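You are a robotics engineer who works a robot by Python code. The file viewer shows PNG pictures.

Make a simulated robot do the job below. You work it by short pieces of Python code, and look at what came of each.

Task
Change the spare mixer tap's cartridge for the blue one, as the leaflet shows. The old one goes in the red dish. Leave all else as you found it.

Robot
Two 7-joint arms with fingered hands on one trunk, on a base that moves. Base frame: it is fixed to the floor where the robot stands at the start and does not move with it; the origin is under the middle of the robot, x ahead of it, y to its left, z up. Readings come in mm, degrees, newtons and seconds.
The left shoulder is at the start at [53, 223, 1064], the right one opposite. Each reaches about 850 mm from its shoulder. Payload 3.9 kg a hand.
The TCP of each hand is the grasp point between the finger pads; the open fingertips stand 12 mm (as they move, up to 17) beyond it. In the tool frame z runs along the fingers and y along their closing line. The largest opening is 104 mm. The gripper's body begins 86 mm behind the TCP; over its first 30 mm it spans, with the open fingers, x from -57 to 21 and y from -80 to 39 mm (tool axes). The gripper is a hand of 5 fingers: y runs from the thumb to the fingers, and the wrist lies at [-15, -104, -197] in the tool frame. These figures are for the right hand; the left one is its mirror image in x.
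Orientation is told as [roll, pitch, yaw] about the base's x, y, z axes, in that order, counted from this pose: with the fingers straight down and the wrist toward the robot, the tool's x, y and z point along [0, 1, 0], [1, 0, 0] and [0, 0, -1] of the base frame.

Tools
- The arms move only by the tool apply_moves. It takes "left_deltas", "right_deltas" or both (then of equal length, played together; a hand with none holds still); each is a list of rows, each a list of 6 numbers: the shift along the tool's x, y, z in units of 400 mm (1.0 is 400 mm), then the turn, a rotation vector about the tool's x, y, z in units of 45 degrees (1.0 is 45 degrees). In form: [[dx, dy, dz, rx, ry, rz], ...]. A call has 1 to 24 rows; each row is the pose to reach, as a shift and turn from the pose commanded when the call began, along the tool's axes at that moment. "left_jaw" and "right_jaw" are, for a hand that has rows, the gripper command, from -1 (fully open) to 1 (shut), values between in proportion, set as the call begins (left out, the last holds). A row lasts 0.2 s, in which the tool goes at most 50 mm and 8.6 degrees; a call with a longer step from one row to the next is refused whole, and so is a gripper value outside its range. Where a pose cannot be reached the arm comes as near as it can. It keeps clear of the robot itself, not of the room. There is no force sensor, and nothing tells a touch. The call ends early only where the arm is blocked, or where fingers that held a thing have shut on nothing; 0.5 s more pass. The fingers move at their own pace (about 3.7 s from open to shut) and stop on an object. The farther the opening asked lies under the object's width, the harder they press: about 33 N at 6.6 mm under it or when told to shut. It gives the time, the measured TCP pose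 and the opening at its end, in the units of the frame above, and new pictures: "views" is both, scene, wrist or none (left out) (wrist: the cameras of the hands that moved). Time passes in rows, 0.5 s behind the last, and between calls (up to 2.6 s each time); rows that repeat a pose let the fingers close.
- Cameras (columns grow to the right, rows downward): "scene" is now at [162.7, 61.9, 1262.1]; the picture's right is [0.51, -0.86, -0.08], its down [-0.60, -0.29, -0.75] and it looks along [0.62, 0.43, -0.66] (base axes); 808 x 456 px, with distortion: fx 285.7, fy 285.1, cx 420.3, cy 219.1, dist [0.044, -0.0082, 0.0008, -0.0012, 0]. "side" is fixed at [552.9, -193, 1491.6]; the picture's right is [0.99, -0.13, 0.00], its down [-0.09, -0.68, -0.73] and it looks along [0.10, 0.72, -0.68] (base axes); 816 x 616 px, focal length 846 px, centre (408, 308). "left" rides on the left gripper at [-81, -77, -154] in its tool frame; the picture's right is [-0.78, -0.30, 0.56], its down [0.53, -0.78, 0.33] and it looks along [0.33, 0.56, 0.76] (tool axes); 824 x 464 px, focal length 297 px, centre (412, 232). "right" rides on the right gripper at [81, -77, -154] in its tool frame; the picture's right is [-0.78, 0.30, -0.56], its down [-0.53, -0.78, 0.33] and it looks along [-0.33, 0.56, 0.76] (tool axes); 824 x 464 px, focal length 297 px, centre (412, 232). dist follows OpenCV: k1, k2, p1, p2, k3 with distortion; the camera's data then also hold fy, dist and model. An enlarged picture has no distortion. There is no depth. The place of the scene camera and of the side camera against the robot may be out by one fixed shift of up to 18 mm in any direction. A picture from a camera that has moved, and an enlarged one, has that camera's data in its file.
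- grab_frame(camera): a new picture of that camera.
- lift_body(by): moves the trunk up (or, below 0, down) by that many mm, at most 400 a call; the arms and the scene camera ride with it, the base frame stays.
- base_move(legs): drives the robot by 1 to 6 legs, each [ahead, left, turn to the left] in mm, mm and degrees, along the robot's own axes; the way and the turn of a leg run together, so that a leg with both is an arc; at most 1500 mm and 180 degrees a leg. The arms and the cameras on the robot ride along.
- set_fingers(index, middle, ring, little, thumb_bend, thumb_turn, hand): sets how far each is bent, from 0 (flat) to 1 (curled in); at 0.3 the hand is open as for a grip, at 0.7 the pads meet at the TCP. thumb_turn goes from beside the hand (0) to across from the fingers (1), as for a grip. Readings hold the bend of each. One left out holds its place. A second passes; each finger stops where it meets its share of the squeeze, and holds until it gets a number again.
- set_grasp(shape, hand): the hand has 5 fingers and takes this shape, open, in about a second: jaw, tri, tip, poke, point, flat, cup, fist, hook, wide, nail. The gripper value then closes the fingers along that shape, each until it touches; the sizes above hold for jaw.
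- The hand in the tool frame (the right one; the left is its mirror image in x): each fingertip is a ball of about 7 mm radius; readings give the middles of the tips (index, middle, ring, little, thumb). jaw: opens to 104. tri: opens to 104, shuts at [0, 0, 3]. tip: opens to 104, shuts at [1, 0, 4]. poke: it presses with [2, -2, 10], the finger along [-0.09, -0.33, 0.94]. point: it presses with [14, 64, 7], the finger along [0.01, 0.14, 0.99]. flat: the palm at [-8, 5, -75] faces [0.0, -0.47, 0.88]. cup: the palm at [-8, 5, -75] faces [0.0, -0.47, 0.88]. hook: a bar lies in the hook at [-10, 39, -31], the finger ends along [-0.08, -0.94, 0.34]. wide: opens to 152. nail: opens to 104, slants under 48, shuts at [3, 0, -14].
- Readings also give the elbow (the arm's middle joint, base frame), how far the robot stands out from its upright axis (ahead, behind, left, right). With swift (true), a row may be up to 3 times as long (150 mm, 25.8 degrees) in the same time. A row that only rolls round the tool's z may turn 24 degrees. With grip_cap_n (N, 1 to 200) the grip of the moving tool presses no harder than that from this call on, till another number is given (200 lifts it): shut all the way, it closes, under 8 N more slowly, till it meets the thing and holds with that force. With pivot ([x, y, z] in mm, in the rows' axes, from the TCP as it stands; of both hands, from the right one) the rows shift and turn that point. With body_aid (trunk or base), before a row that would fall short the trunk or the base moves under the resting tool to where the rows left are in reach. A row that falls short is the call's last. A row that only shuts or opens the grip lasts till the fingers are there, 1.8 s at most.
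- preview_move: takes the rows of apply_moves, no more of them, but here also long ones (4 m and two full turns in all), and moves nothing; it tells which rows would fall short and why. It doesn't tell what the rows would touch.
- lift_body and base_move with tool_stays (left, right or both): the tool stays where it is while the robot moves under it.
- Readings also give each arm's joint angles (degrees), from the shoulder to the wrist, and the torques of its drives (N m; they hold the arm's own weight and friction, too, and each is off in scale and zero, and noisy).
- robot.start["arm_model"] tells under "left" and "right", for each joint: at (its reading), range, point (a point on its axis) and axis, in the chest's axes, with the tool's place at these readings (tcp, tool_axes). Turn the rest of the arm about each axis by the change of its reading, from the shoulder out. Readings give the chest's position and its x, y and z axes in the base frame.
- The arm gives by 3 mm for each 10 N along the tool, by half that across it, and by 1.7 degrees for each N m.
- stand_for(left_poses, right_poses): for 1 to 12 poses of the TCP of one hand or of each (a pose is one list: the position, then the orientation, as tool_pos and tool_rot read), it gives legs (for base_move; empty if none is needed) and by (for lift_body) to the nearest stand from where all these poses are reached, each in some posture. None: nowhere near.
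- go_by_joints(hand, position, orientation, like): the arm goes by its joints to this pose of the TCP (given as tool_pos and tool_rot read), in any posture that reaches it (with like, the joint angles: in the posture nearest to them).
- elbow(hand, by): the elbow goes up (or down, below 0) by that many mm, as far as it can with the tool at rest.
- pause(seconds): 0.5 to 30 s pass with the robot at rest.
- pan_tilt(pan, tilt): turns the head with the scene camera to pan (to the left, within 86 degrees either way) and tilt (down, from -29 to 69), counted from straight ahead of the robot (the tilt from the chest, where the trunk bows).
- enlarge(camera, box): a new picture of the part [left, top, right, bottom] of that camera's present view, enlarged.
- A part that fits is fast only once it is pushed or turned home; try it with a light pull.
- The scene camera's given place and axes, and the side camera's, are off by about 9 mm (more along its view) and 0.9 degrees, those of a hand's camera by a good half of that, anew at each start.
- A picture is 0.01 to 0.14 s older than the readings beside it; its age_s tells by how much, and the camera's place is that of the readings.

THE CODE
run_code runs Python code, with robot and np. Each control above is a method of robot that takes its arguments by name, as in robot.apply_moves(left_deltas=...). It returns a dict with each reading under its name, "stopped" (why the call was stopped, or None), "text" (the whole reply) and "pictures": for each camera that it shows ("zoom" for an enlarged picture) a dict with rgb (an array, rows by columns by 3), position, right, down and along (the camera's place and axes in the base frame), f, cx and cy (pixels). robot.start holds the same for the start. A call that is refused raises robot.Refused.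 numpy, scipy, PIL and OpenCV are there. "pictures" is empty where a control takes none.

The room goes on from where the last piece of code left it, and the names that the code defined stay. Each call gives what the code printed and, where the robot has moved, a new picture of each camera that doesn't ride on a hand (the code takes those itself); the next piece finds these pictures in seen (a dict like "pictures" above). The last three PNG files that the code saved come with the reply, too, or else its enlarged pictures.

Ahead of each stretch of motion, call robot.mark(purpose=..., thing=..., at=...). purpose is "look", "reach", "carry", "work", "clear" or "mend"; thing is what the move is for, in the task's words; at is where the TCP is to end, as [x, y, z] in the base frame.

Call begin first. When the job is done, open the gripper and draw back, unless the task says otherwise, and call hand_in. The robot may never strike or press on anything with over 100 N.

Request:
begin()

```text
The code runs in /workdir/runs/start0.
time: 0.0
left_tool_pos: [380.6, 446.2, 1015.7]
left_tool_rot: [-0.1, 0.0, 0.1]
left_gripper_width: 103.6
left_shape: jaw
left_bend: [0.3, 0.3, 0.3, 0.3, 0.3, 0.97]
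left_fingertips: [[-5.6, 58.4, 2.7], [11.3, 59.3, 3.6], [27.7, 60.2, 0.0], [42.9, 57.3, -19.6], [0.6, -58.4, 2.4]]
left_joint angles: [60.5, 107.1, -29.8, 118.4, 98.3, -69.8, 20.3]
left_joint torques: [2.72, 7.94, 6.86, -2.06, -0.25, 0.68, 0.03]
left_elbow: [-4.0, 538.5, 1131.5]
right_tool_pos: [430.2, 73.3, 997.5]
right_tool_rot: [-0.1, 0.0, 0.0]
right_gripper_width: 103.7
right_shape: jaw
right_bend: [0.3, 0.3, 0.3, 0.3, 0.3, 0.97]
right_fingertips: [[6.0, 56.9, 3.4], [-11.7, 59.8, 4.2], [-28.6, 58.7, 0.2], [-43.6, 57.3, -18.9], [-0.2, -58.9, 2.1]]
right_joint angles: [124.0, 7.4, -89.3, 105.8, -101.3, 92.2, -81.8]
right_joint torques: [12.93, 2.47, 5.39, -3.32, -0.83, -0.05, -0.08]
right_elbow: [349.5, -246.4, 1204.9]
trunk travel left (down, up): [-187.0, 205.0]
robot x, y, heading: [-1.4, -0.1, 0.2]
stands out: [506.0, 420.0, 612.0, 297.0]
chest position: [14.0, 1.1, 1069.4]
chest axes: [[0.9886, -0.0003, -0.1505], [0.0, 1.0, -0.0023], [0.1505, 0.0023, 0.9886]]
head pan, tilt: [31.1, 33.9]
at 0 s; pictures: scene, side
```

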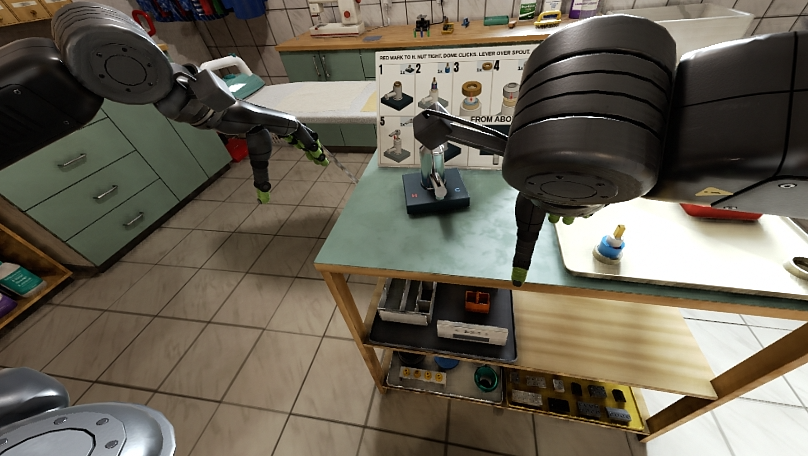

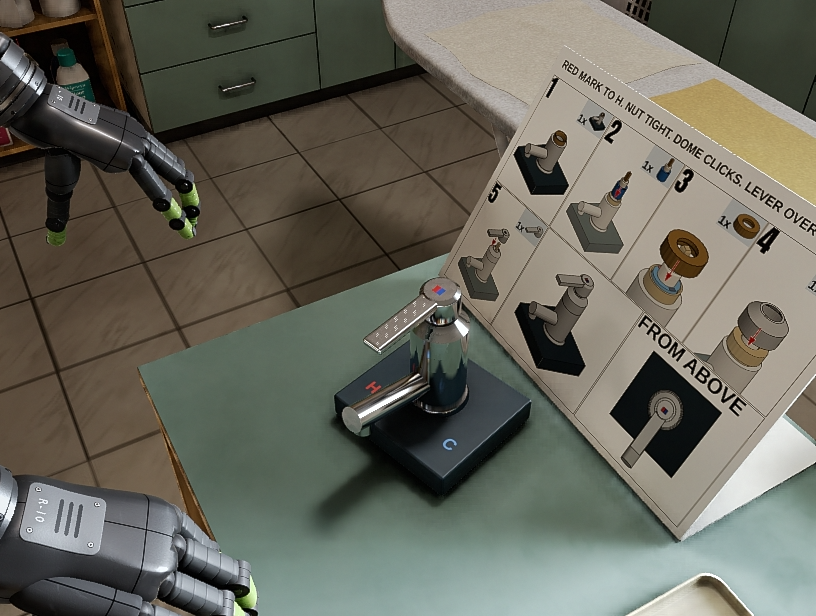

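```python
from PIL import Image
import json
print(robot.start.keys())
print(json.dumps(robot.start['arm_model'],default=str))
def save(p,name):
    Image.fromarray(np.asarray(p['rgb']).astype(np.uint8)).save(name)
z=robot.enlarge(camera='side',box=[440,40,816,330]); save(z['pictures']['zoom'],'a.png')
z=robot.enlarge(camera='side',box=[440,200,816,540]); save(z['pictures']['zoom'],'b.png')
z=robot.enlarge(camera='side',box=[310,260,560,500]); save(z['pictures']['zoom'],'c.png')
print({k:v for k,v in z['pictures']['zoom'].items() if k!='rgb'})
```

```text
dict_keys(['stopped', 'text', 'time', 'left_tool_pos', 'left_tool_rot', 'left_gripper_width', 'left_shape', 'left_bend', 'left_fingertips', 'left_joint angles', 'left_joint torques', 'left_elbow', 'right_tool_pos', 'right_tool_rot', 'right_gripper_width', 'right_shape', 'right_bend', 'right_fingertips', 'right_joint angles', 'right_joint torques', 'right_elbow', 'trunk travel left (down, up)', 'robot x, y, heading', 'stands out', 'chest position', 'chest axes', 'head pan, tilt', 'pictures', 'arm_model'])
{"left": {"at": [60.46, 107.14, -29.85, 118.37, 98.35, -69.83, 20.34], "range": [[-66.0, 170.0], [-23.0, 147.0], [-147.0, 147.0], [2.0, 144.0], [-164.0, 164.0], [-115.0, 115.0], [-172.0, 172.0]], "point": [[39.1, 151.1, 0.9], [39.1, 220.6, 1.0], [13.9, 314.5, 15.5], [-28.2, 536.4, 59.7], [58.7, 523.1, 104.9], [235.9, 456.2, 184.7], [275.3, 456.4, 146.3]], "axis": [[0.0003, -1.0, -0.0023], [0.4925, -0.0018, 0.8703], [0.2569, -0.9552, -0.1473], [0.4761, 0.2577, -0.8408], [-0.8621, 0.3255, -0.3884], [-0.2408, -0.9375, -0.2511], [-0.7158, -0.0031, 0.6983]], "slides": [false, false, false, false, false, false, false], "tcp": [369.1, 441.9, 5.5], "tool_axes": [[-0.002, 1.0, 0.0024], [0.9885, 0.0016, 0.1514], [0.1514, 0.0027,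 -0.9885]]}, "right": {"at": [124.0, 7.4, -89.35, 105.84, -101.29, 92.23, -81.84], "range": [[-66.0, 170.0], [-23.0, 147.0], [-147.0, 147.0], [2.0, 144.0], [-164.0, 164.0], [-115.0, 115.0], [-172.0, 172.0]], "point": [[39.2, -156.0, 0.2], [39.3, -225.5, 0.0], [120.0, -238.3, 54.6], [310.5, -248.2, 183.5], [314.4, -149.5, 187.8], [288.1, 53.9, 173.2], [327.4, 54.0, 134.7]], "axis": [[0.0003, -1.0, -0.0023], [0.5598, 0.0021, -0.8286], [0.8218, -0.1298, 0.5549], [-0.561, -0.0134, 0.8277], [-0.1281, 0.9892, -0.0708], [-0.6922, -0.1403, -0.7079], [0.7147, 0.0031, -0.6994]], "slides": [false, false, false, false, false, false, false], "tcp": [420.9, 69.6, -6.1], "tool_axes": [[-0.001, 1.0, 0.0034], [0.9887, 0.0005, 0.1499], [0.1499, 0.0036, -0.9887]]}}
{'position': array([ 552.9, -193. , 1491.6]), 'right': array([ 0.9911, -0.133 ,  0.    ]), 'down': array([-0.0908, -0.6768, -0.7305]), 'along': array([ 0.0971,  0.724 , -0.6829]), 'f': 2172.0, 'cx': 338.7, 'cy': 123.2, 'age_s': 0.04}
at 0 s; pictures: a.png, b.png, c.png
```

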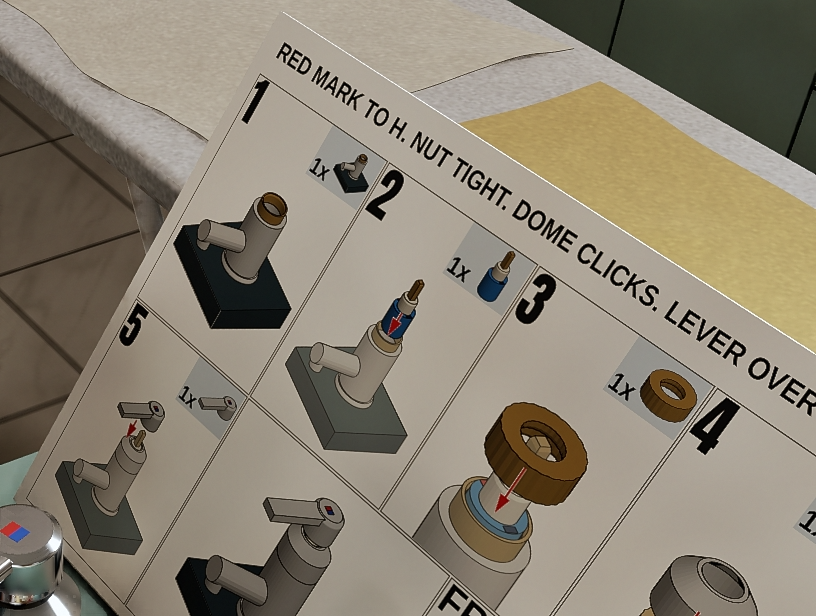

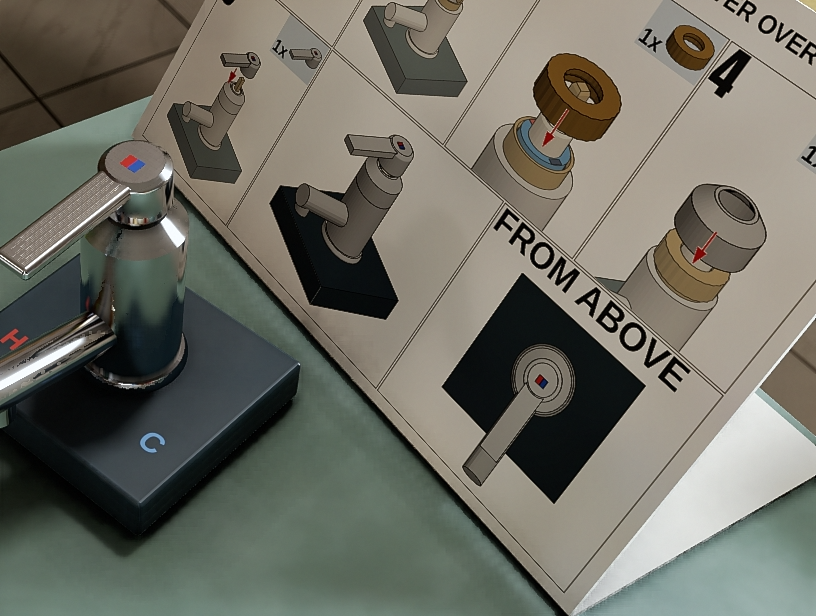

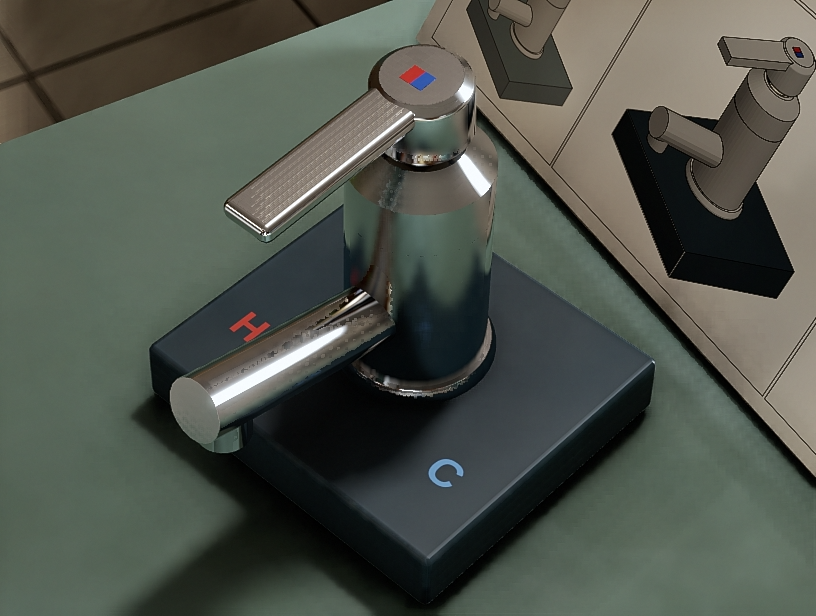

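```python
P={}
for c in ['left','right']:
    z=robot.grab_frame(camera=c); P[c]=z['pictures'][c]; save(P[c],c+'.png')
    print({k:v for k,v in P[c].items() if k!='rgb'})
z=robot.enlarge(camera='scene',box=[540,170,808,321]); save(z['pictures']['zoom'],'c.png')
print({k:v for k,v in robot.start['pictures']['scene'].items() if k!='rgb'})
print({k:v for k,v in z['pictures']['zoom'].items() if k!='rgb'})
```

```text
{'position': array([ 303.6,  364.7, 1169. ]), 'right': array([-0.2953, -0.7766, -0.5565]), 'down': array([-0.7783,  0.5333, -0.3314]), 'along': array([ 0.5542,  0.3352, -0.7619]), 'f': 297.1, 'cx': 412.0, 'cy': 232.0, 'age_s': 0.025}
{'position': array([ 352.4,  155.8, 1151.9]), 'right': array([ 0.297 , -0.775 ,  0.5578]), 'down': array([-0.7767, -0.5358, -0.331 ]), 'along': array([ 0.5555, -0.3349, -0.7611]), 'f': 297.1, 'cx': 412.0, 'cy': 232.0, 'age_s': 0.051}
{'position': array([ 162.7,   61.9, 1262.1]), 'right': array([ 0.5108, -0.8563, -0.0758]), 'down': array([-0.5974, -0.2902, -0.7476]), 'along': array([ 0.6182,  0.4272, -0.6598]), 'f': 285.7, 'cx': 420.3, 'cy': 219.1, 'fy': 285.1, 'dist': array([ 0.044 , -0.0082,  0.0008, -0.0012,  0.    ]), 'model': 'radial', 'age_s': 0.02}
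{'position': array([ 162.7,   61.9, 1262.1]), 'right': array([ 0.5108, -0.8563, -0.0758]), 'down': array([-0.5974, -0.2902, -0.7476]), 'along': array([ 0.6182,  0.4272, -0.6598]), 'f': 868.8, 'cx': -339.5, 'cy': 148.6, 'age_s': 0.02}
at 0 s; pictures: left.png, right.png, c.png
```

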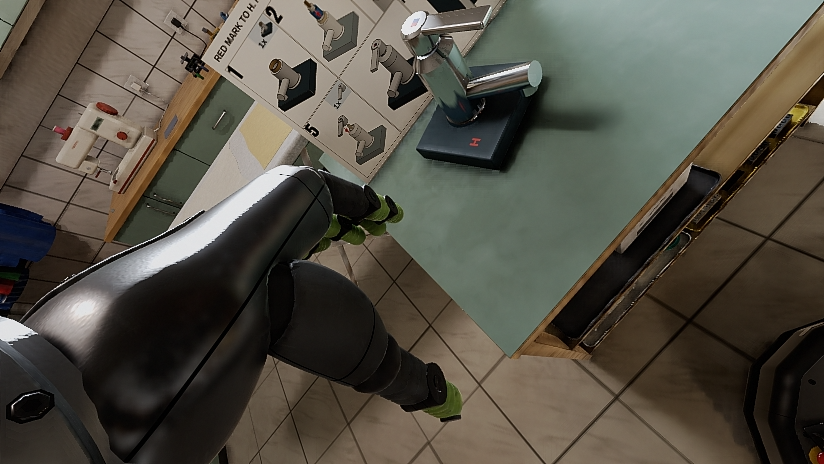

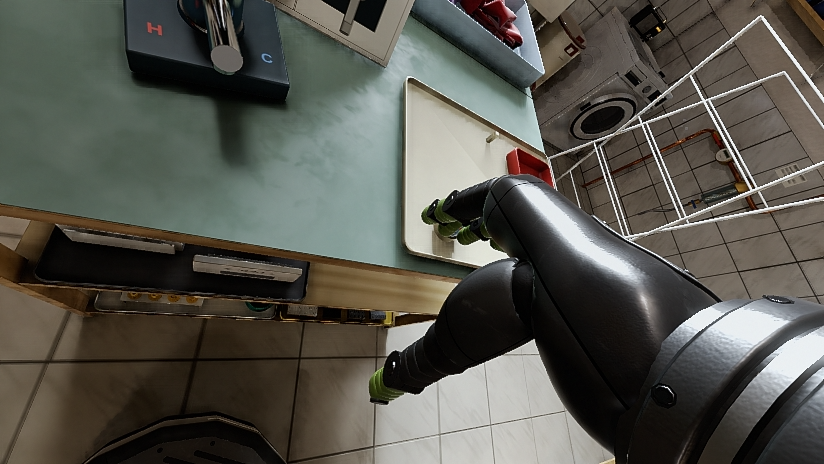

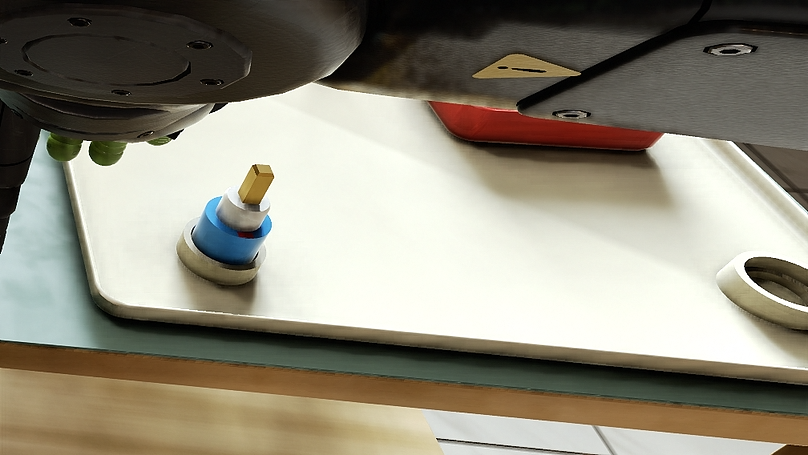

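```python
def zoom(cam,box,name):
    z=robot.enlarge(camera=cam,box=[int(b) for b in box]); p=z['pictures']['zoom']; save(p,name); return p
Z={}
Z['a']=zoom('right',[390,50,600,270],'a.png')
Z['b']=zoom('scene',[570,215,660,275],'b.png')
Z['c']=zoom('left',[380,0,580,180],'c.png')
for k in 'abc': print(Z[k]['rgb'].shape,Z[k]['f'],Z[k]['cx'],Z[k]['cy'])
```

```text
(464, 824, 3) 626.6 236.9 383.9
(455, 808, 3) 2187.5 -1060.1 31.9
(464, 824, 3) 765.8 236.7 598.0
at 0 s; pictures: a.png, b.png, c.png
```

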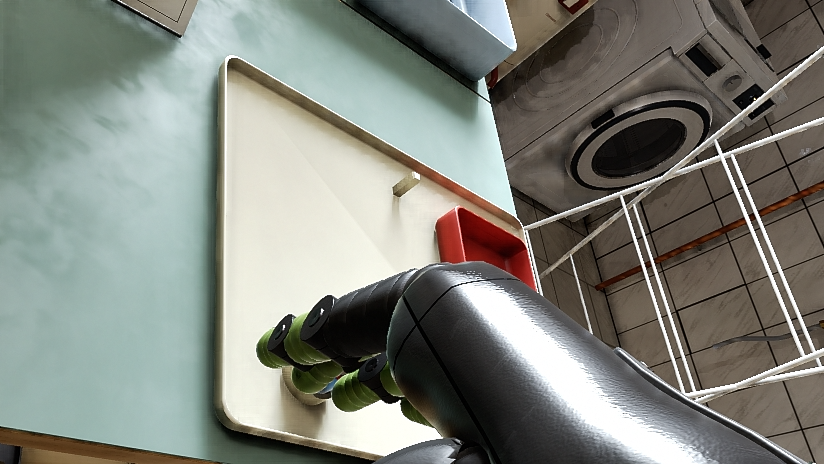

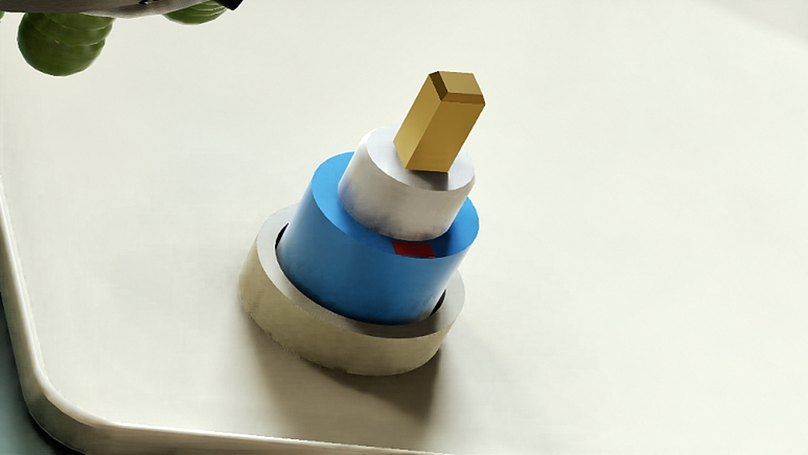

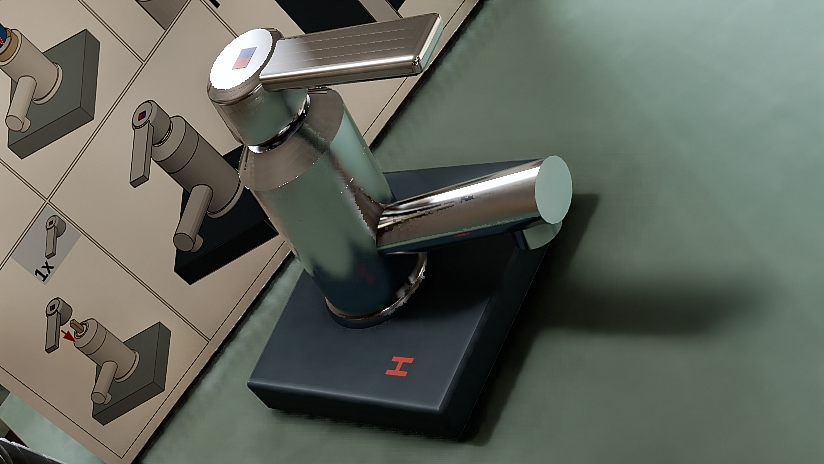

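```python
import cv2
from scipy.spatial.transform import Rotation as Rot
def camR(p): # rows: right, down, along
    M=np.array([p['right'],p['down'],p['along']],float)
    U,S,Vt=np.linalg.svd(M); return U@Vt
def norm_xy(p,u,v):
    fx=p['f']; fy=p.get('fy',fx)
    if 'dist' in p and p['dist'] is not None:
        K=np.array([[fx,0,p['cx']],[0,fy,p['cy']],[0,0,1.]])
        return cv2.undistortPoints(np.array([[[u,v]]],float),K,np.array(p['dist'],float))[0,0]
    return np.array([(u-p['cx'])/fx,(v-p['cy'])/fy])
def ray(p,u,v):
    x,y=norm_xy(p,u,v); d=camR(p).T@np.array([x,y,1.]); return np.array(p['position'],float),d/np.linalg.norm(d)
def proj(p,X):
    c=camR(p)@(np.array(X,float)-p['position']); fx=p['f']; fy=p.get('fy',fx)
    if 'dist' in p and p['dist'] is not None:
        K=np.array([[fx,0,p['cx']],[0,fy,p['cy']],[0,0,1.]])
        return cv2.projectPoints(c.reshape(1,1,3),np.zeros(3),np.zeros(3),K,np.array(p['dist'],float))[0].ravel()
    return np.array([fx*c[0]/c[2]+p['cx'],fy*c[1]/c[2]+p['cy']])
def tri(*obs):
    A=np.zeros((3,3));b=np.zeros(3);rs=[ray(*o) for o in obs]
    for o,d in rs:
        M=np.eye(3)-np.outer(d,d);A+=M;b+=M@o
    X=np.linalg.solve(A,b)
    return X.round(1),[round(float(np.linalg.norm(np.cross(X-o,d))),1) for o,d in rs]
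def onz(p,u,v,z):
    o,d=ray(p,u,v); return o+d*(z-o[2])/d[2]
Z0={'r_tray':Z['a'],'s_cart':Z['b'],'l_tap':Z['c']}
Z0['side_tap']=zoom('side',[310,260,560,500],'x.png')
Z0['s_tap']=zoom('scene',[350,120,530,221],'a.png')
Z0['r_tap']=zoom('right',[110,0,320,118],'b.png')
Z0['s_leaf']=zoom('scene',[360,40,590,170],'c.png')
```

```text
at 0 s; pictures: a.png, b.png, c.png
```

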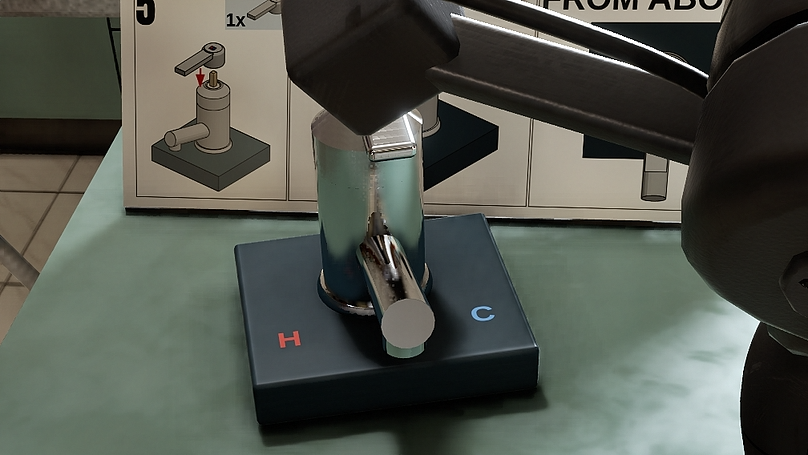

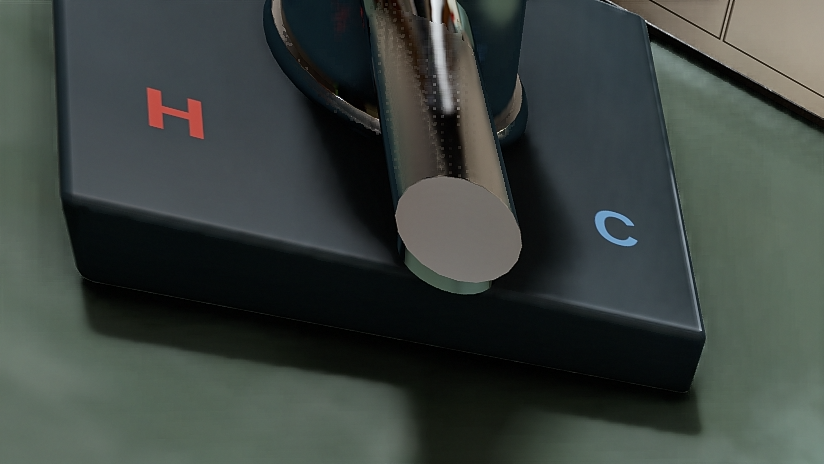

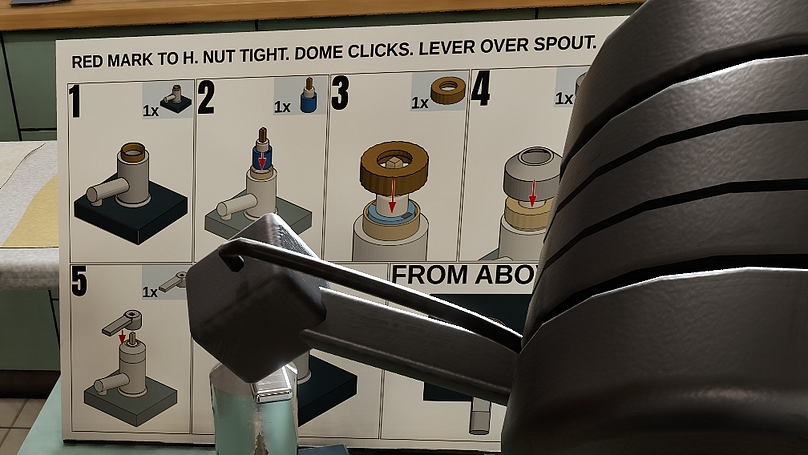

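```python
S,L,C,R_=Z0['side_tap'],Z0['l_tap'],Z0['s_tap'],Z0['r_tap']
side0=robot.start['pictures']['side']; scene0=robot.start['pictures']['scene']
pts={'H':[(S,250,327),(L,400,366),(C,289,339),(R_,175,113)],
'C':[(S,446,472),(C,483,313),(R_,616,228)],
'spout':[(S,195,410),(L,553,189),(C,408,323),(R_,458,230)],
'logo':[(S,417,77),(L,244,58)],
'FL':[(S,151,347),(L,441,411),(C,254,386),(R_,64,194)],
'FR':[(S,428,562),(C,538,346),(R_,703,333)],
'BR':[(S,655,361),(C,483,213),(R_,645,17)],
'BL':[(L,248,380),(C,236,246)],
'tablecorner':[(side0,138,367),(P['left'],511,358),(scene0,314,263)],
'leafR':[(side0,680,540),(P['right'],387,67)],
}
for k,v in pts.items(): print(k,tri(*v))
Z0['side_lh']=zoom('side',[20,130,230,288],'a.png')
Z0['s_lh']=zoom('scene',[230,120,390,210],'b.png')
Z0['side_rh']=zoom('side',[140,510,280,616],'c.png')
```

```text
H (array([593.5, 366.1, 861.7]), [0.7, 3.1, 9.3, 8.2])
C (array([654.8, 284.7, 865.3]), [1.5, 7.9, 7.2])
spout (array([566.6, 280.6, 918.6]), [0.8, 1.8, 7.7, 6.7])
logo (array([652.6, 349. , 999.2]), [0.6, 0.6])
FL (array([554.8, 362.3, 860.6]), [0.9, 3.3, 9.3, 7.9])
FR (array([642.3, 248.6, 864.5]), [2.1, 7.9, 6.4])
BR (array([742.8, 326.9, 864. ]), [1.1, 8.2, 7.5])
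BL (array([649.9, 440.9, 870.7]), [3.9, 3.9])
tablecorner (array([349. , 455.8, 836.2]), [4.9, 7.0, 6.7])
leafR (array([841.1, 171.8, 836.8]), [2.5, 2.5])
at 0 s; pictures: a.png, b.png, c.png
```

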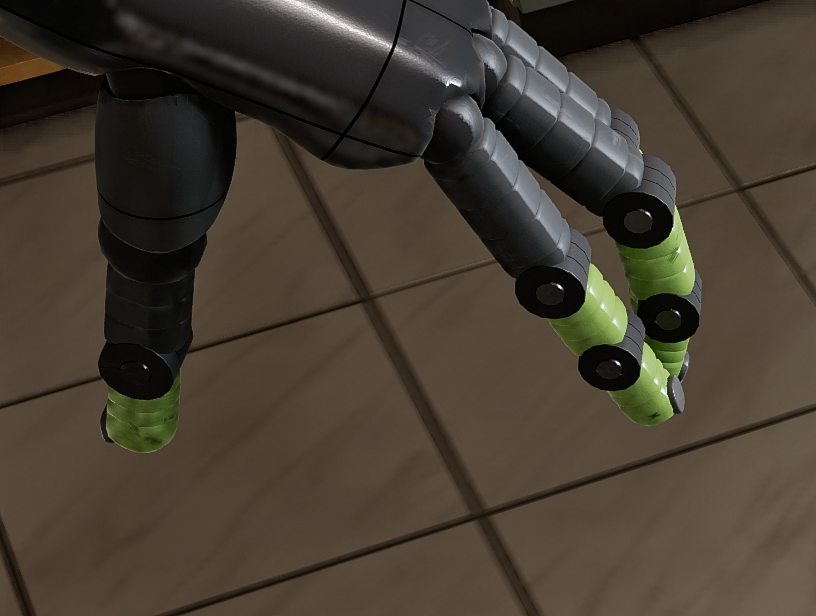

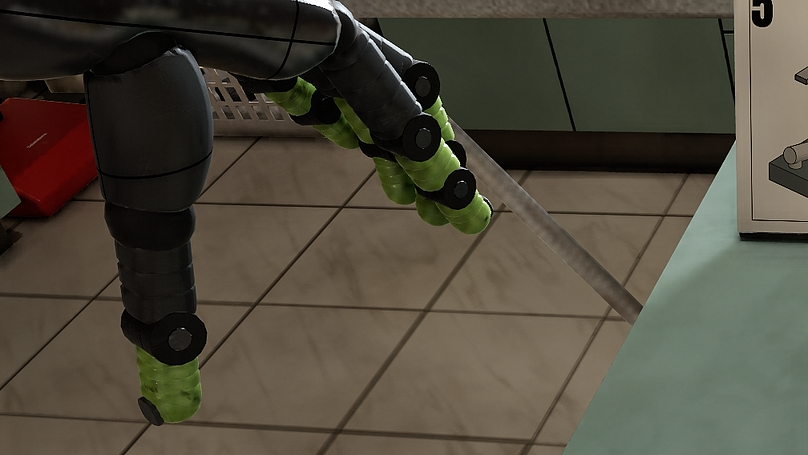

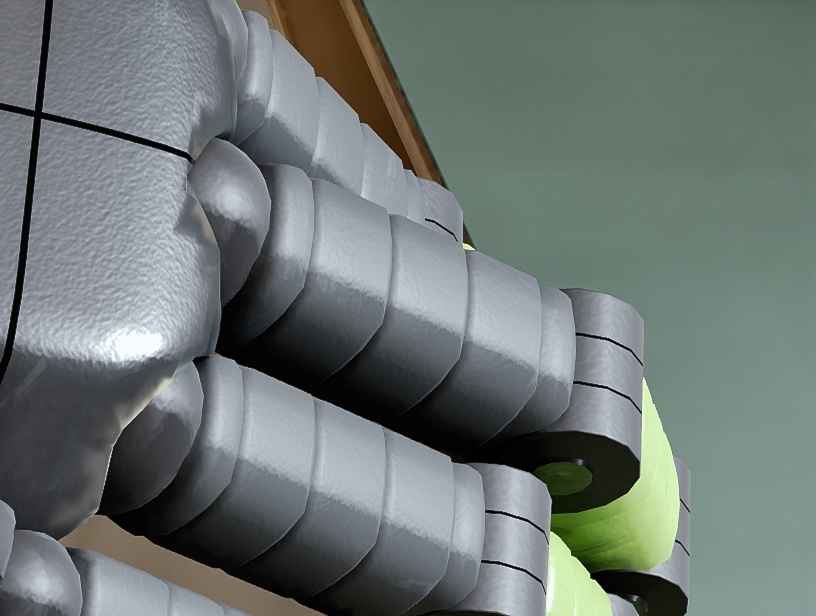

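```python
Z0['side_leaf']=zoom('side',[440,40,816,330],'x.png')
Z0['l_f']=zoom('left',[300,170,480,440],'a.png')
Z0['r_f']=zoom('right',[340,170,520,440],'b.png')
Z0['s_rh']=zoom('scene',[480,195,640,295],'c.png')
R0=np.array([[0,1,0],[1,0,0],[0,0,-1.]]).T
def toolR(rpy): return Rot.from_euler('xyz',rpy,degrees=True).as_matrix()@R0
def rpy_of(R): return Rot.from_matrix(R@R0.T).as_euler('xyz',degrees=True)
def tips(r,h): return np.array(r[h+'_tool_pos'])+np.array(r[h+'_fingertips'])@toolR(r[h+'_tool_rot']).T
st=robot.start
for k,h in [('l_f','left'),('r_f','right'),('s_rh','right'),('s_lh','left'),('side_lh','left')]:
    print(k,[proj(Z0[k],t).round(0) for t in tips(st,h)],Z0[k]['f'])
```

```text
l_f [array([421.,  76.]), array([393.,  96.]), array([361., 112.]), array([305., 121.]), array([507., 370.])] 510.6
r_f [array([407.,  80.]), array([438.,  98.]), array([471., 117.]), array([525., 124.]), array([324., 371.])] 510.6
s_rh [array([356., 115.]), array([422., 129.]), array([488., 139.]), array([569., 106.]), array([270., 411.])] 1302.8
s_lh [array([474., 242.]), array([442., 233.]), array([408., 213.]), array([353., 158.]), array([176., 430.])] 1449.0
side_lh [array([671., 400.]), array([679., 360.]), array([683., 307.]), array([660., 205.]), array([163., 424.])] 3288.2
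at 0 s; pictures: a.png, b.png, c.png
```

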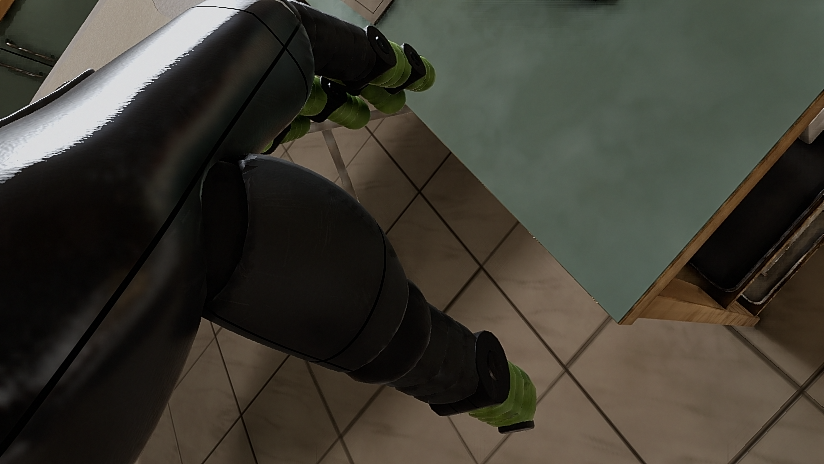

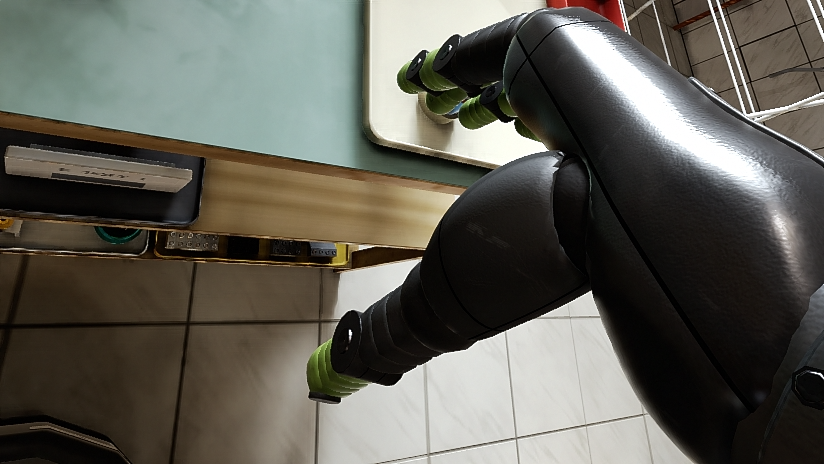

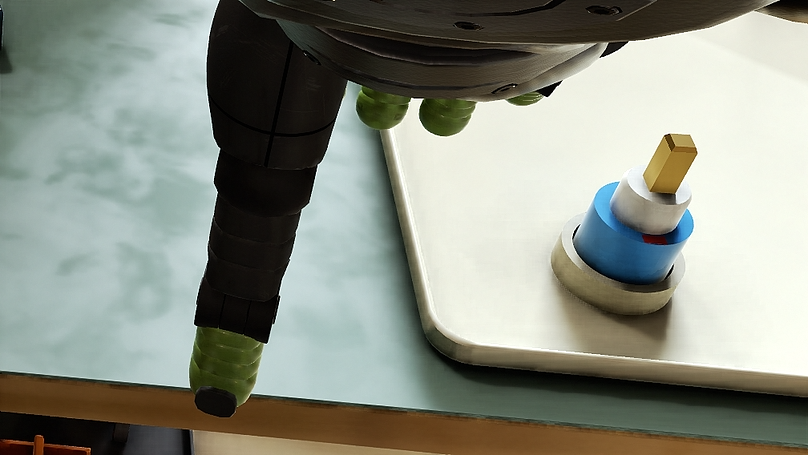

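```python
from scipy.optimize import least_squares
for k,p in Z0.items(): p['cam']={'s':'scene','r':'right','l':'left','side':'side'}[k.split('_')[0]]
side0['cam']='side';scene0['cam']='scene';P['left']['cam']='left';P['right']['cam']='right'
CAMS=['side','scene','left','right']
CAL={c:np.zeros(6) for c in CAMS}
def corr(p,cal=None):
    cal=CAL if cal is None else cal
    e=cal[p['cam']]; Rm=camR(p); q={k:v for k,v in p.items()}
    q['position']=np.array(p['position'],float)+Rm.T@e[:3]
    Rn=Rot.from_rotvec(np.radians(e[3:6])).as_matrix()@Rm
    q['right'],q['down'],q['along']=Rn
    return q
pts['tablecorner']=[(side0,138,367),(Z0['l_f'],617,323),(scene0,314,263)]
pts['leafR']=[(side0,680.5,540),(Z0['r_tray'],181,37)]
pts['leafTL']=[(Z0['side_leaf'],282,13),(Z0['s_leaf'],56,41),(P['left'],202,57)]
pts['leafinTL']=[(Z0['side_leaf'],260,73),(Z0['s_leaf'],66,83)]
pts['leaf1x']=[(Z0['side_leaf'],389,161),(Z0['s_leaf'],195,79)]
pts['leafBL']=[(Z0['s_lh'],738,233),(Z0['l_f'],374,24)]
tl,tr=tips(st,'left'),tips(st,'right')
known=[(tl[0],Z0['l_f'],419,75),(tl[1],Z0['l_f'],389,97),(tl[2],Z0['l_f'],353,112),(tl[4],Z0['l_f'],514,402),
(tr[0],Z0['r_f'],413,78),(tr[1],Z0['r_f'],441,98),(tr[2],Z0['r_f'],474,114),(tr[4],Z0['r_f'],328,373),
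(tr[0],Z0['s_rh'],381,104),(tr[1],Z0['s_rh'],445,112),(tr[4],Z0['s_rh'],221,382),
(tl[0],Z0['s_lh'],470,214),(tl[1],Z0['s_lh'],435,207),(tl[2],Z0['s_lh'],401,187),(tl[4],Z0['s_lh'],174,400),
(tl[0],Z0['side_lh'],650,400),(tl[4],Z0['side_lh'],143,422)]
def BA(pts,known,verbose=True):
    names=list(pts); X0=np.array([tri(*[(corr(o[0]),o[1],o[2]) for o in pts[n]])[0] for n in names])
    def res(x):
        cal={c:x[6*i:6*i+6] for i,c in enumerate(CAMS)}; X=x[6*len(CAMS):].reshape(-1,3); r=[]
        for c in CAMS:
            s=1 if c in('side','scene') else .55
            r+=list(cal[c][:3]/(np.array([6,6,9])*s))+list(cal[c][3:]/(0.6*s))
        for n,Xn in zip(names,X):
            for p,u,v in pts[n]:
                q=corr(p,cal); d=np.linalg.norm(Xn-q['position']); sg=np.hypot(1.2,0.4*p['f']/d)
                r+=list((proj(q,Xn)-[u,v])/sg)
        for Xk,p,u,v in known:
            q=corr(p,cal); d=np.linalg.norm(Xk-q['position'])
            r+=list((proj(q,Xk)-[u,v])/(1.5*p['f']/d))
        return np.array(r)
    x0=np.concatenate([np.concatenate([CAL[c] for c in CAMS]),X0.ravel()])
    s=least_squares(res,x0,loss='soft_l1')
    for i,c in enumerate(CAMS): CAL[c]=s.x[6*i:6*i+6]
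    if verbose:
        for c in CAMS: print(c,CAL[c].round(2))
        for n in names: print(n,tri(*[(corr(o[0]),o[1],o[2]) for o in pts[n]]))
        for Xk,p,u,v in known:
            o,d=ray(corr(p),u,v); e=(o+d*((Xk-o)@d))-Xk; print(p['cam'],e.round(1),end='; ')
BA(pts,known)
```

```text
side [ 3.14  3.11  1.83 -0.16 -0.05 -0.11]
scene [ 0.79  1.1  -2.03  0.84 -0.18  0.32]
left [-0.1  -0.32 13.22 -0.19 -0.09  0.18]
right [-1.02 -1.5  -5.54 -0.02  0.37 -0.32]
H (array([597.5, 370.9, 854.1]), [0.0, 0.4, 0.5, 0.1])
C (array([660.7, 289.6, 855.2]), [0.3, 0.1, 0.3])
spout (array([571.3, 285.1, 910.8]), [0.1, 0.2, 0.2, 0.4])
logo (array([657.1, 353.3, 992.7]), [0.1, 0.1])
FL (array([558.4, 367.1, 853. ]), [0.3, 0.2, 0.4, 0.3])
FR (array([648. , 252.7, 854.4]), [0.3, 0.3, 0.1])
BR (array([749.4, 332.1, 854.6]), [0.0, 0.5, 0.5])
BL (array([660.8, 445.7, 853.6]), [0.5, 0.5])
tablecorner (array([352.2, 462.3, 822.2]), [0.5, 0.8, 1.3])
leafR (array([848.7, 177.2, 829.2]), [0.2, 0.2])
leafTL (array([ 830.5,  611.5, 1085.8]), [0.3, 0.7, 0.5])
leafinTL (array([ 819.5,  599.9, 1060.5]), [0.1, 0.1])
leaf1x (array([ 856.2,  508.1, 1060.6]), [0.3, 0.3])
leafBL (array([698.5, 561.9, 826.1]), [0.6, 0.6])
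left [ 0.4 -0.3  0.2]; left [ 0.3 -0.2  0.2]; left [ 0.9 -0.   0.8]; left [-1.1 -0.4 -0.3]; right [2.1 1.2 1.3]; right [1.  1.1 0.2]; right [2.  1.4 0.8]; right [-2.2  0.9 -0.8]; scene [ 0.5 -9.7  0.2]; scene [ 1.2 -8.7  1.7]; scene [-1.8  7.7 -0.8]; scene [ 0.4 -0.1  0.3]; scene [-0.8  0.4 -0.2]; scene [-0.7  0.3 -0.3]; scene [ 0.7 -0.3 -0.1]; side [-0.5 -0.4 -0.5]; side [0.  0.1 0.1];
at 0 s; pictures: none, as the robot has not moved
```

```python
known[8]=(tr[1],Z0['s_rh'],381,104); known[9]=(tr[2],Z0['s_rh'],445,112)
BA(pts,known)
print()
zt=828
sc=corr(scene0); rt=corr(Z0['r_tray']); rr=corr(P['right'])
print('table edge',onz(sc,314,263,zt),onz(sc,560,283,zt),onz(sc,807,311,zt), onz(rr,531,92,zt),onz(rr,545,152,zt))
print('tray',onz(rt,226,55,zt+12),onz(rt,215,425,zt+12),onz(rt,522,222,zt+12))
print('peg',onz(rt,396,193,zt+3))
print('dish',onz(rt,437,222,zt+3),onz(sc,690,215,zt+3),onz(sc,757,221,zt+3))
print('cart',onz(sc,607,257,zt+3)); print('ring',onz(sc,805,270,zt+3))
```

```text
side [  5.72   3.31 -11.22  -0.05  -0.21  -0.15]
scene [  7.76   0.88 -10.58   1.05   0.18   0.22]
left [-0.11 -0.44 11.94 -0.13 -0.13  0.19]
right [-0.25 -0.66 -2.56  0.04  0.32 -0.45]
H (array([601.7, 370.5, 849.2]), [0.0, 0.3, 0.4, 0.2])
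C (array([666.1, 288.1, 849.8]), [0.3, 0.2, 0.1])
spout (array([574.7, 283.2, 907.2]), [0.2, 0.4, 0.3, 0.3])
logo (array([662.3, 352.7, 990.5]), [0.2, 0.2])
FL (array([561.9, 366.6, 848.2]), [0.2, 0.2, 0.4, 0.1])
FR (array([653.1, 250.6, 849. ]), [0.4, 0.3, 0.4])
BR (array([756.9, 331.7, 848.5]), [0.1, 0.5, 0.3])
BL (array([664.8, 446.4, 849.5]), [0.7, 0.7])
tablecorner (array([351.7, 464. , 816.6]), [0.3, 0.3, 0.6])
leafR (array([858.8, 174.2, 821.5]), [0.1, 0.1])
leafTL (array([ 839.6,  616.2, 1084.9]), [0.3, 0.9, 0.7])
leafinTL (array([ 828.6,  604.7, 1059.1]), [0.2, 0.2])
leaf1x (array([ 866. ,  511.1, 1059.1]), [0.4, 0.4])
leafBL (array([701.1, 563.5, 823.1]), [0.4, 0.4])
left [ 0.4 -0.3  0.2]; left [ 0.2 -0.1  0.1]; left [0.8 0.1 0.8]; left [-1.9 -0.4 -0.3]; right [ 1.4 -0.1  1.3]; right [0.2 0.  0.2]; right [1.2 0.5 0.7]; right [-1.4  0.3 -0.3]; scene [-0.1  0.6 -0.1]; scene [0.2 0.6 0.2]; scene [-1.6  0.1 -1.2]; scene [ 1.1 -0.6  0.3]; scene [-0.1  0.  -0.1]; scene [-0.2  0.2  0. ]; scene [-0.3  0.  -0.2]; side [ 0.9 -0.7 -1.1]; side [-0.3 -0.3 -0.3]; 
table edge [347.03748121 452.99559311 828.        ] [522.85447599  22.47803902 828.        ] [ 639.37252929 -290.16915708  828.        ] [1228.06340239 -175.66275532  828.        ] [1033.2887325  -252.79602232  828.        ]
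tray [853.67244833 136.53496096 840.        ] [543.06211151  25.35296359 840.        ] [1004.1376311 -246.5114375  840.       ]
peg [886.17111059 -70.15883618 831.        ]
dish [ 897.23725776 -128.1076821   831.        ] [ 809.18280768 -161.73854671  831.        ] [ 839.59170276 -262.27158088  831.        ]
cart [618.06604081 -37.3933753  831.        ]
ring [ 729.18399532 -303.83790393  831.        ]
at 0 s; pictures: none, as the robot has not moved
```

```python
AM=robot.start['arm_model']
def fk_chest(h,q):
    m=AM[h]; R=np.eye(3); t=np.zeros(3); pts_=[];axs=[]
    for i in range(7):
        a=np.array(m['axis'][i]);a/=np.linalg.norm(a);p=np.array(m['point'][i])
        pts_.append(R@p+t);axs.append(R@a)
        Ri=Rot.from_rotvec(a*np.radians(q[i]-m['at'][i])).as_matrix()
        t=t+R@(p-Ri@p); R=R@Ri
    return R@np.array(m['tcp'])+t,R@np.array(m['tool_axes']).T,np.array(pts_),np.array(axs)
def chest(r): return np.array(r['chest position']),np.array(r['chest axes']).T
def ik(h,pos,Rt,ch,q0,it=60,w=0.02):
    cp,cR=ch; p=cR.T@(np.array(pos)-cp); Rr=cR.T@Rt; q=np.array(q0,float); rg=np.array(AM[h]['range']); mid=rg.mean(1); half=(rg[:,1]-rg[:,0])/2
    for k in range(it):
        x,R,pp,ax=fk_chest(h,q)
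        e=np.concatenate([(p-x)/300,Rot.from_matrix(Rr@R.T).as_rotvec()])
        J=np.vstack([np.cross(ax,x-pp).T/300,ax.T])
        Ji=J.T@np.linalg.inv(J@J.T+1e-4*np.eye(6))
        g=-((q-mid)/half)**3*w*5*(k<it-8)
        dq=Ji@e+(np.eye(7)-Ji@J)@g
        dq*=min(1,0.3/np.abs(dq).max())
        q=np.clip(q+np.degrees(dq),rg[:,0]+2,rg[:,1]-2)
    x,R,pp,ax=fk_chest(h,q)
    return q,np.linalg.norm(p-x)+np.degrees(Rot.from_matrix(Rr@R.T).magnitude()),cR@pp[3]+cp
ch0=chest(st)
for h in('left','right'):
    x,R,pp,ax=fk_chest(h,st[h+'_joint angles']); print(ch0[1]@x+ch0[0],(pp@ch0[1].T+ch0[0]).round(0))
for z in (100,200,300): print(z,onz(corr(P['left']),745,400,z),onz(corr(P['left']),765,335,z),onz(rr,215,413,z),onz(rr,150,425,z))
print(robot.stand_for(left_poses=[[662,353,980,0,0,-52]],right_poses=[[662,353,950,0,0,20],[662,353,950,0,0,128],[662,353,1040,0,0,40],[626,-39,880,0,0,120],[870,-200,880,0,0,40]])['text'])
```

```text
[ 380.03228204  442.66305133 1018.71865212] [[  53.  152. 1064.]
 [  53.  222. 1064.]
 [  30.  316. 1082.]
 [  -5.  538. 1131.]
 [  88.  524. 1163.]
 [ 275.  457. 1216.]
 [ 308.  457. 1172.]]
[ 429.30268543   70.90452696 1000.25517937] [[  53. -155. 1064.]
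 [  53. -224. 1064.]
 [ 141. -237. 1106.]
 [ 349. -247. 1205.]
 [ 353. -148. 1208.]
 [ 325.   55. 1197.]
 [ 358.   55. 1154.]]
100 [166.16089655 206.37304607 100.        ] [266.5757405  86.1419798 100.       ] [259.31897477  49.98381493 100.        ] [198.93577484 167.1148968  100.        ]
200 [179.78498443 221.67149818 200.        ] [270.72766316 112.7818679  200.        ] [268.05735782  60.15733226 200.        ] [213.40351232 166.17463607 200.        ]
300 [193.40907231 236.9699503  300.        ] [274.87958582 139.421756   300.        ] [276.79574087  70.3308496  300.        ] [227.8712498  165.23437534 300.        ]
legs: [[150.0, 150.0, 0.0], [0.0, 0.0, 15.0]]
by: -100.0
at 0 s; pictures: scene, side
```

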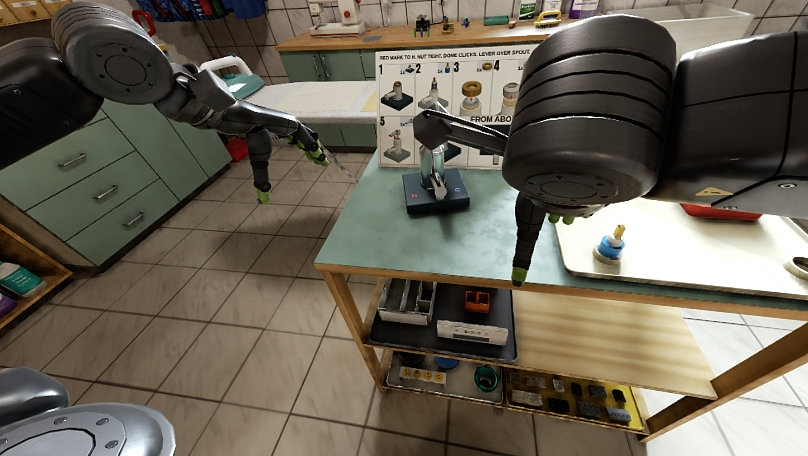

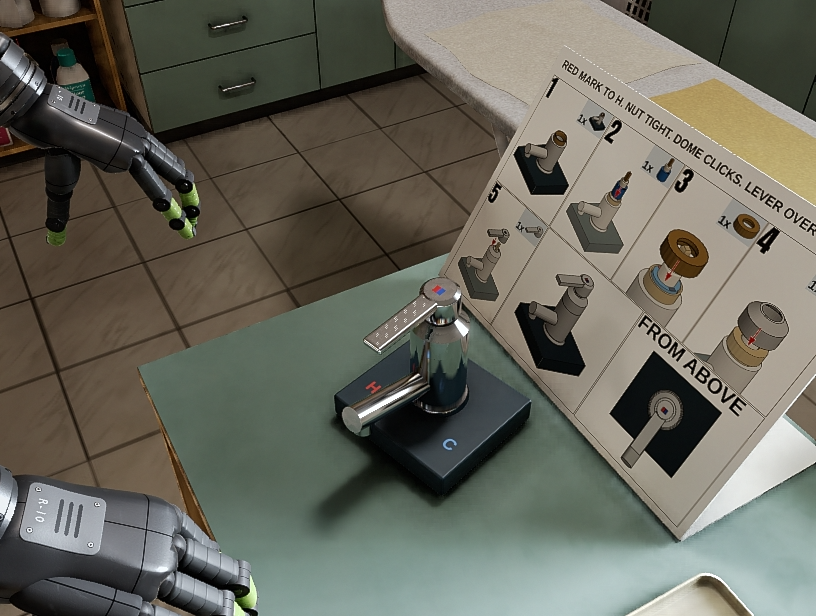

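```python
TH=21.3; U=np.array([np.cos(np.radians(TH)),np.sin(np.radians(TH)),0]); V=np.array([-U[1],U[0],0])
def stance(u,v,hd,lift):
    Rz=Rot.from_euler('z',hd,degrees=True).as_matrix()
    return (Rz@(ch0[0]+[1.4,0,lift])+u*U+v*V,Rz@ch0[1])
def yawscan(h,pos,ch,y0,q0):
    q,e,el=ik(h,pos,toolR([0,0,y0]),ch,q0,120); out={}
    if e>1: return None
    out[y0]=(q,el)
    for s in(10,-10):
        qq=q;y=y0
        while abs(y-y0)<200:
            y+=s; qq,e,el=ik(h,pos,toolR([0,0,y]),ch,qq,25)
            if e>1 or qq[3]<25: break
            out[y]=(qq,el)
    return out
qr=st['right_joint angles'];ql=st['left_joint angles']
for lift in (0,150):
  for v in (0,100,200):
    ch=stance(150,v,21,lift); s=f'{lift} {v}: '
    for nm,h,pos,y0,q0 in [('tap','right',[662,353,955],60,qr),('cart','right',[626,-39,870],60,qr),('dish','right',[870,-200,880],20,qr),('peg','right',[900,-75,880],20,qr),('Ltap','left',[662,353,985],-20,ql)]:
        o=yawscan(h,pos,ch,y0,q0); s+=f'{nm} {None if o is None else (min(o),max(o))} '
    print(s)
ch=stance(150,100,21,100)
o=yawscan('right',[662,353,955],ch,60,qr)
for y in sorted(o)[::2]: print(y,o[y][0].round(0),o[y][1].round(0))
o=yawscan('left',[662,353,985],ch,-20,ql)
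for y in sorted(o)[::2]: print(y,o[y][0].round(0),o[y][1].round(0))
```

```text
0 0: tap (-20, 70) cart None dish None peg (-80, 20) Ltap (-100, 90) 
0 100: tap (-60, 60) cart None dish None peg None Ltap (-90, 80) 
0 200: tap (-70, 60) cart None dish None peg None Ltap (-70, 60) 
150 0: tap (-20, 70) cart (-140, 60) dish None peg (-70, 20) Ltap (-100, 100) 
150 100: tap (-70, 70) cart None dish None peg None Ltap (-90, 90) 
150 200: tap (-90, 60) cart None dish None peg None Ltap (-80, 60) 
-70 [ 103.  -17. -109.   31.  -96.  110.  -46.] [ 480.  175. 1181.]
-50 [ 108.   -9. -111.   53.  -97.  102.  -51.] [ 507.  136. 1208.]
-30 [ 110.   -2. -111.   68. -104.   93.  -61.] [ 524.  100. 1222.]
-10 [ 110.    5. -108.   79. -111.   85.  -73.] [ 540.   62. 1222.]
10 [ 108.   13. -105.   86. -118.   76.  -89.] [ 553.   23. 1212.]
30 [ 105.   19. -101.   89. -118.   65. -109.] [ 559.  -11. 1198.]
50 [ 103.   23.  -99.   88. -111.   55. -135.] [ 562.  -35. 1186.]
70 [  99.   25.  -93.   83.  -96.   51. -169.] [ 563.  -43. 1165.]
-90 [ 91.   2. -58.  38.  96. -94. -75.] [ 380.  488. 1129.]
-70 [ 87.  11. -60.  57.  93. -82. -50.] [ 357.  533. 1108.]
-50 [ 86.  17. -64.  71.  85. -72. -23.] [ 338.  560. 1103.]
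-30 [ 87.  20. -68.  81.  72. -69.   6.] [ 329.  573. 1107.]
-10 [ 88.  20. -72.  86.  59. -73.  33.] [ 332.  571. 1114.]
10 [ 91.  17. -76.  88.  51. -81.  58.] [ 344.  558. 1127.]
30 [ 94.  12. -81.  85.  49. -91.  78.] [ 360.  535. 1143.]
50 [  98.    6.  -85.   77.   51. -100.   96.] [ 376.  503. 1160.]
70 [ 100.   -1.  -89.   66.   57. -107.  111.] [ 390.  466. 1173.]
90 [ 101.   -9.  -90.   51.   61. -113.  122.] [ 399.  423. 1176.]
at 0 s; pictures: none, as the robot has not moved
```

```python
qf=[100,20,-80,88,69,-55,45]
for u,hd in((150,21),(150,35)):
 for lift in (0,120):
  for v in (0,60,120):
    ch=stance(u,v,hd,lift); s=f'{u} {hd} {lift} {v}: '
    for nm,h,pos,y0,q0 in [('tap','right',[662,353,955],60,qf),('cart','right',[626,-39,870],60,qf),('dish','right',[870,-200,880],0,qf),('peg','right',[900,-75,880],10,qf),('Ltap','left',[662,353,985],-20,ql)]:
        o=yawscan(h,pos,ch,y0,q0); s+=f'{nm} {None if o is None else (min(o),max(o))} '
    print(s)
ch=stance(150,60,21,100)
o=yawscan('right',[662,353,955],ch,60,qf)
for y in sorted(o)[::2]: print(y,o[y][0].round(0),o[y][1].round(0))
o=yawscan('right',[626,-39,870],ch,60,qf)
for y in sorted(o)[::2]: print(y,o[y][0].round(0),o[y][1].round(0))
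```

```text
150 21 0 0: tap (-20, 120) cart (-80, 180) dish (-80, 80) peg (-80, 70) Ltap (-100, 90) 
150 21 0 60: tap (-40, 130) cart (-30, 170) dish (-90, 60) peg (-70, 60) Ltap (-90, 80) 
150 21 0 120: tap (-40, 140) cart (-40, 150) dish (-80, 30) peg (-60, 40) Ltap (-80, 80) 
150 21 120 0: tap (-30, 120) cart (-20, 250) dish (-100, 70) peg (-70, 70) Ltap (-110, 100) 
150 21 120 60: tap (-50, 130) cart (-30, 240) dish (-90, 50) peg (-70, 50) Ltap (-100, 90) 
150 21 120 120: tap (-50, 140) cart (-50, 220) dish (-80, 30) peg (-60, 30) Ltap (-90, 90) 
150 35 0 0: tap (-30, 150) cart (40, 180) dish (-70, 100) peg (-70, 90) Ltap (-60, 90) 
150 35 0 60: tap (-40, 160) cart (20, 170) dish (-90, 70) peg (-80, 80) Ltap (-60, 70) 
150 35 0 120: tap (-50, 160) cart (-50, 160) dish (-100, 50) peg (-90, 60) Ltap (-50, 50) 
150 35 120 0: tap (-40, 150) cart (10, 260) dish (-110, 90) peg (-100, 90) Ltap (-70, 100) 
150 35 120 60: tap (-50, 170) cart (-50, 240) dish (-110, 60) peg (-90, 70) Ltap (-70, 80) 
150 35 120 120: tap (-60, 170) cart (-80, 230) dish (-100, 40) peg (-80, 50) Ltap (-60, 50) 
-50 [  95.  -16.  -85.   41.   52. -113.  121.] [ 499.  132. 1147.]
-30 [  95.   -7.  -86.   59.   50. -108.  111.] [ 528.   91. 1144.]
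-10 [  93.    0.  -84.   72.   46. -100.   97.] [ 547.   54. 1133.]
10 [ 90.   7. -81.  80.  44. -91.  81.] [ 559.   19. 1120.]
30 [ 88.  12. -77.  84.  46. -81.  61.] [ 565.  -12. 1107.]
50 [ 86.  16. -74.  84.  54. -71.  38.] [ 567.  -32. 1098.]
70 [ 85.  17. -70.  79.  67. -66.  10.] [ 567.  -38. 1093.]
90 [ 84.  14. -66.  70.  81. -69. -20.] [ 564.  -25. 1088.]
110 [ 84.   8. -61.  56.  90. -78. -48.] [ 558.    6. 1093.]
130 [ 88.  -1. -58.  37.  94. -90. -75.] [ 544.   55. 1114.]
-30 [  50.   61.  -54.  129.   31. -108.  103.] [ 464. -295. 1040.]
-10 [ 42.  68. -49. 132.  31. -91.  86.] [ 437. -327. 1058.]
10 [ 39.  76. -47. 132.  36. -71.  69.] [ 416. -353. 1092.]
30 [ 40.  83. -49. 129.  48. -52.  47.] [ 402. -367. 1123.]
50 [ 44.  85. -53. 122.  69. -42.  13.] [ 399. -370. 1134.]
70 [ 46.  82. -51. 115.  93. -45. -25.] [ 407. -365. 1125.]
90 [ 43.  76. -44. 107. 105. -60. -52.] [ 422. -351. 1096.]
110 [ 46.  68. -41.  99. 107. -77. -70.] [ 443. -326. 1067.]
130 [ 54.  63. -47.  92. 108. -91. -86.] [ 469. -300. 1060.]
150 [  64.   59.  -58.   87.  109. -100. -102.] [ 494. -276. 1068.]
170 [  73.   55.  -69.   85.  108. -107. -118.] [ 515. -254. 1083.]
190 [  80.   52.  -80.   85.  106. -111. -133.] [ 531. -235. 1100.]
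210 [  87.   50.  -90.   88.  102. -113. -148.] [ 542. -221. 1118.]
230 [  92.   48.  -98.   93.   96. -113. -162.] [ 548. -213. 1135.]
at 0 s; pictures: none, as the robot has not moved
```

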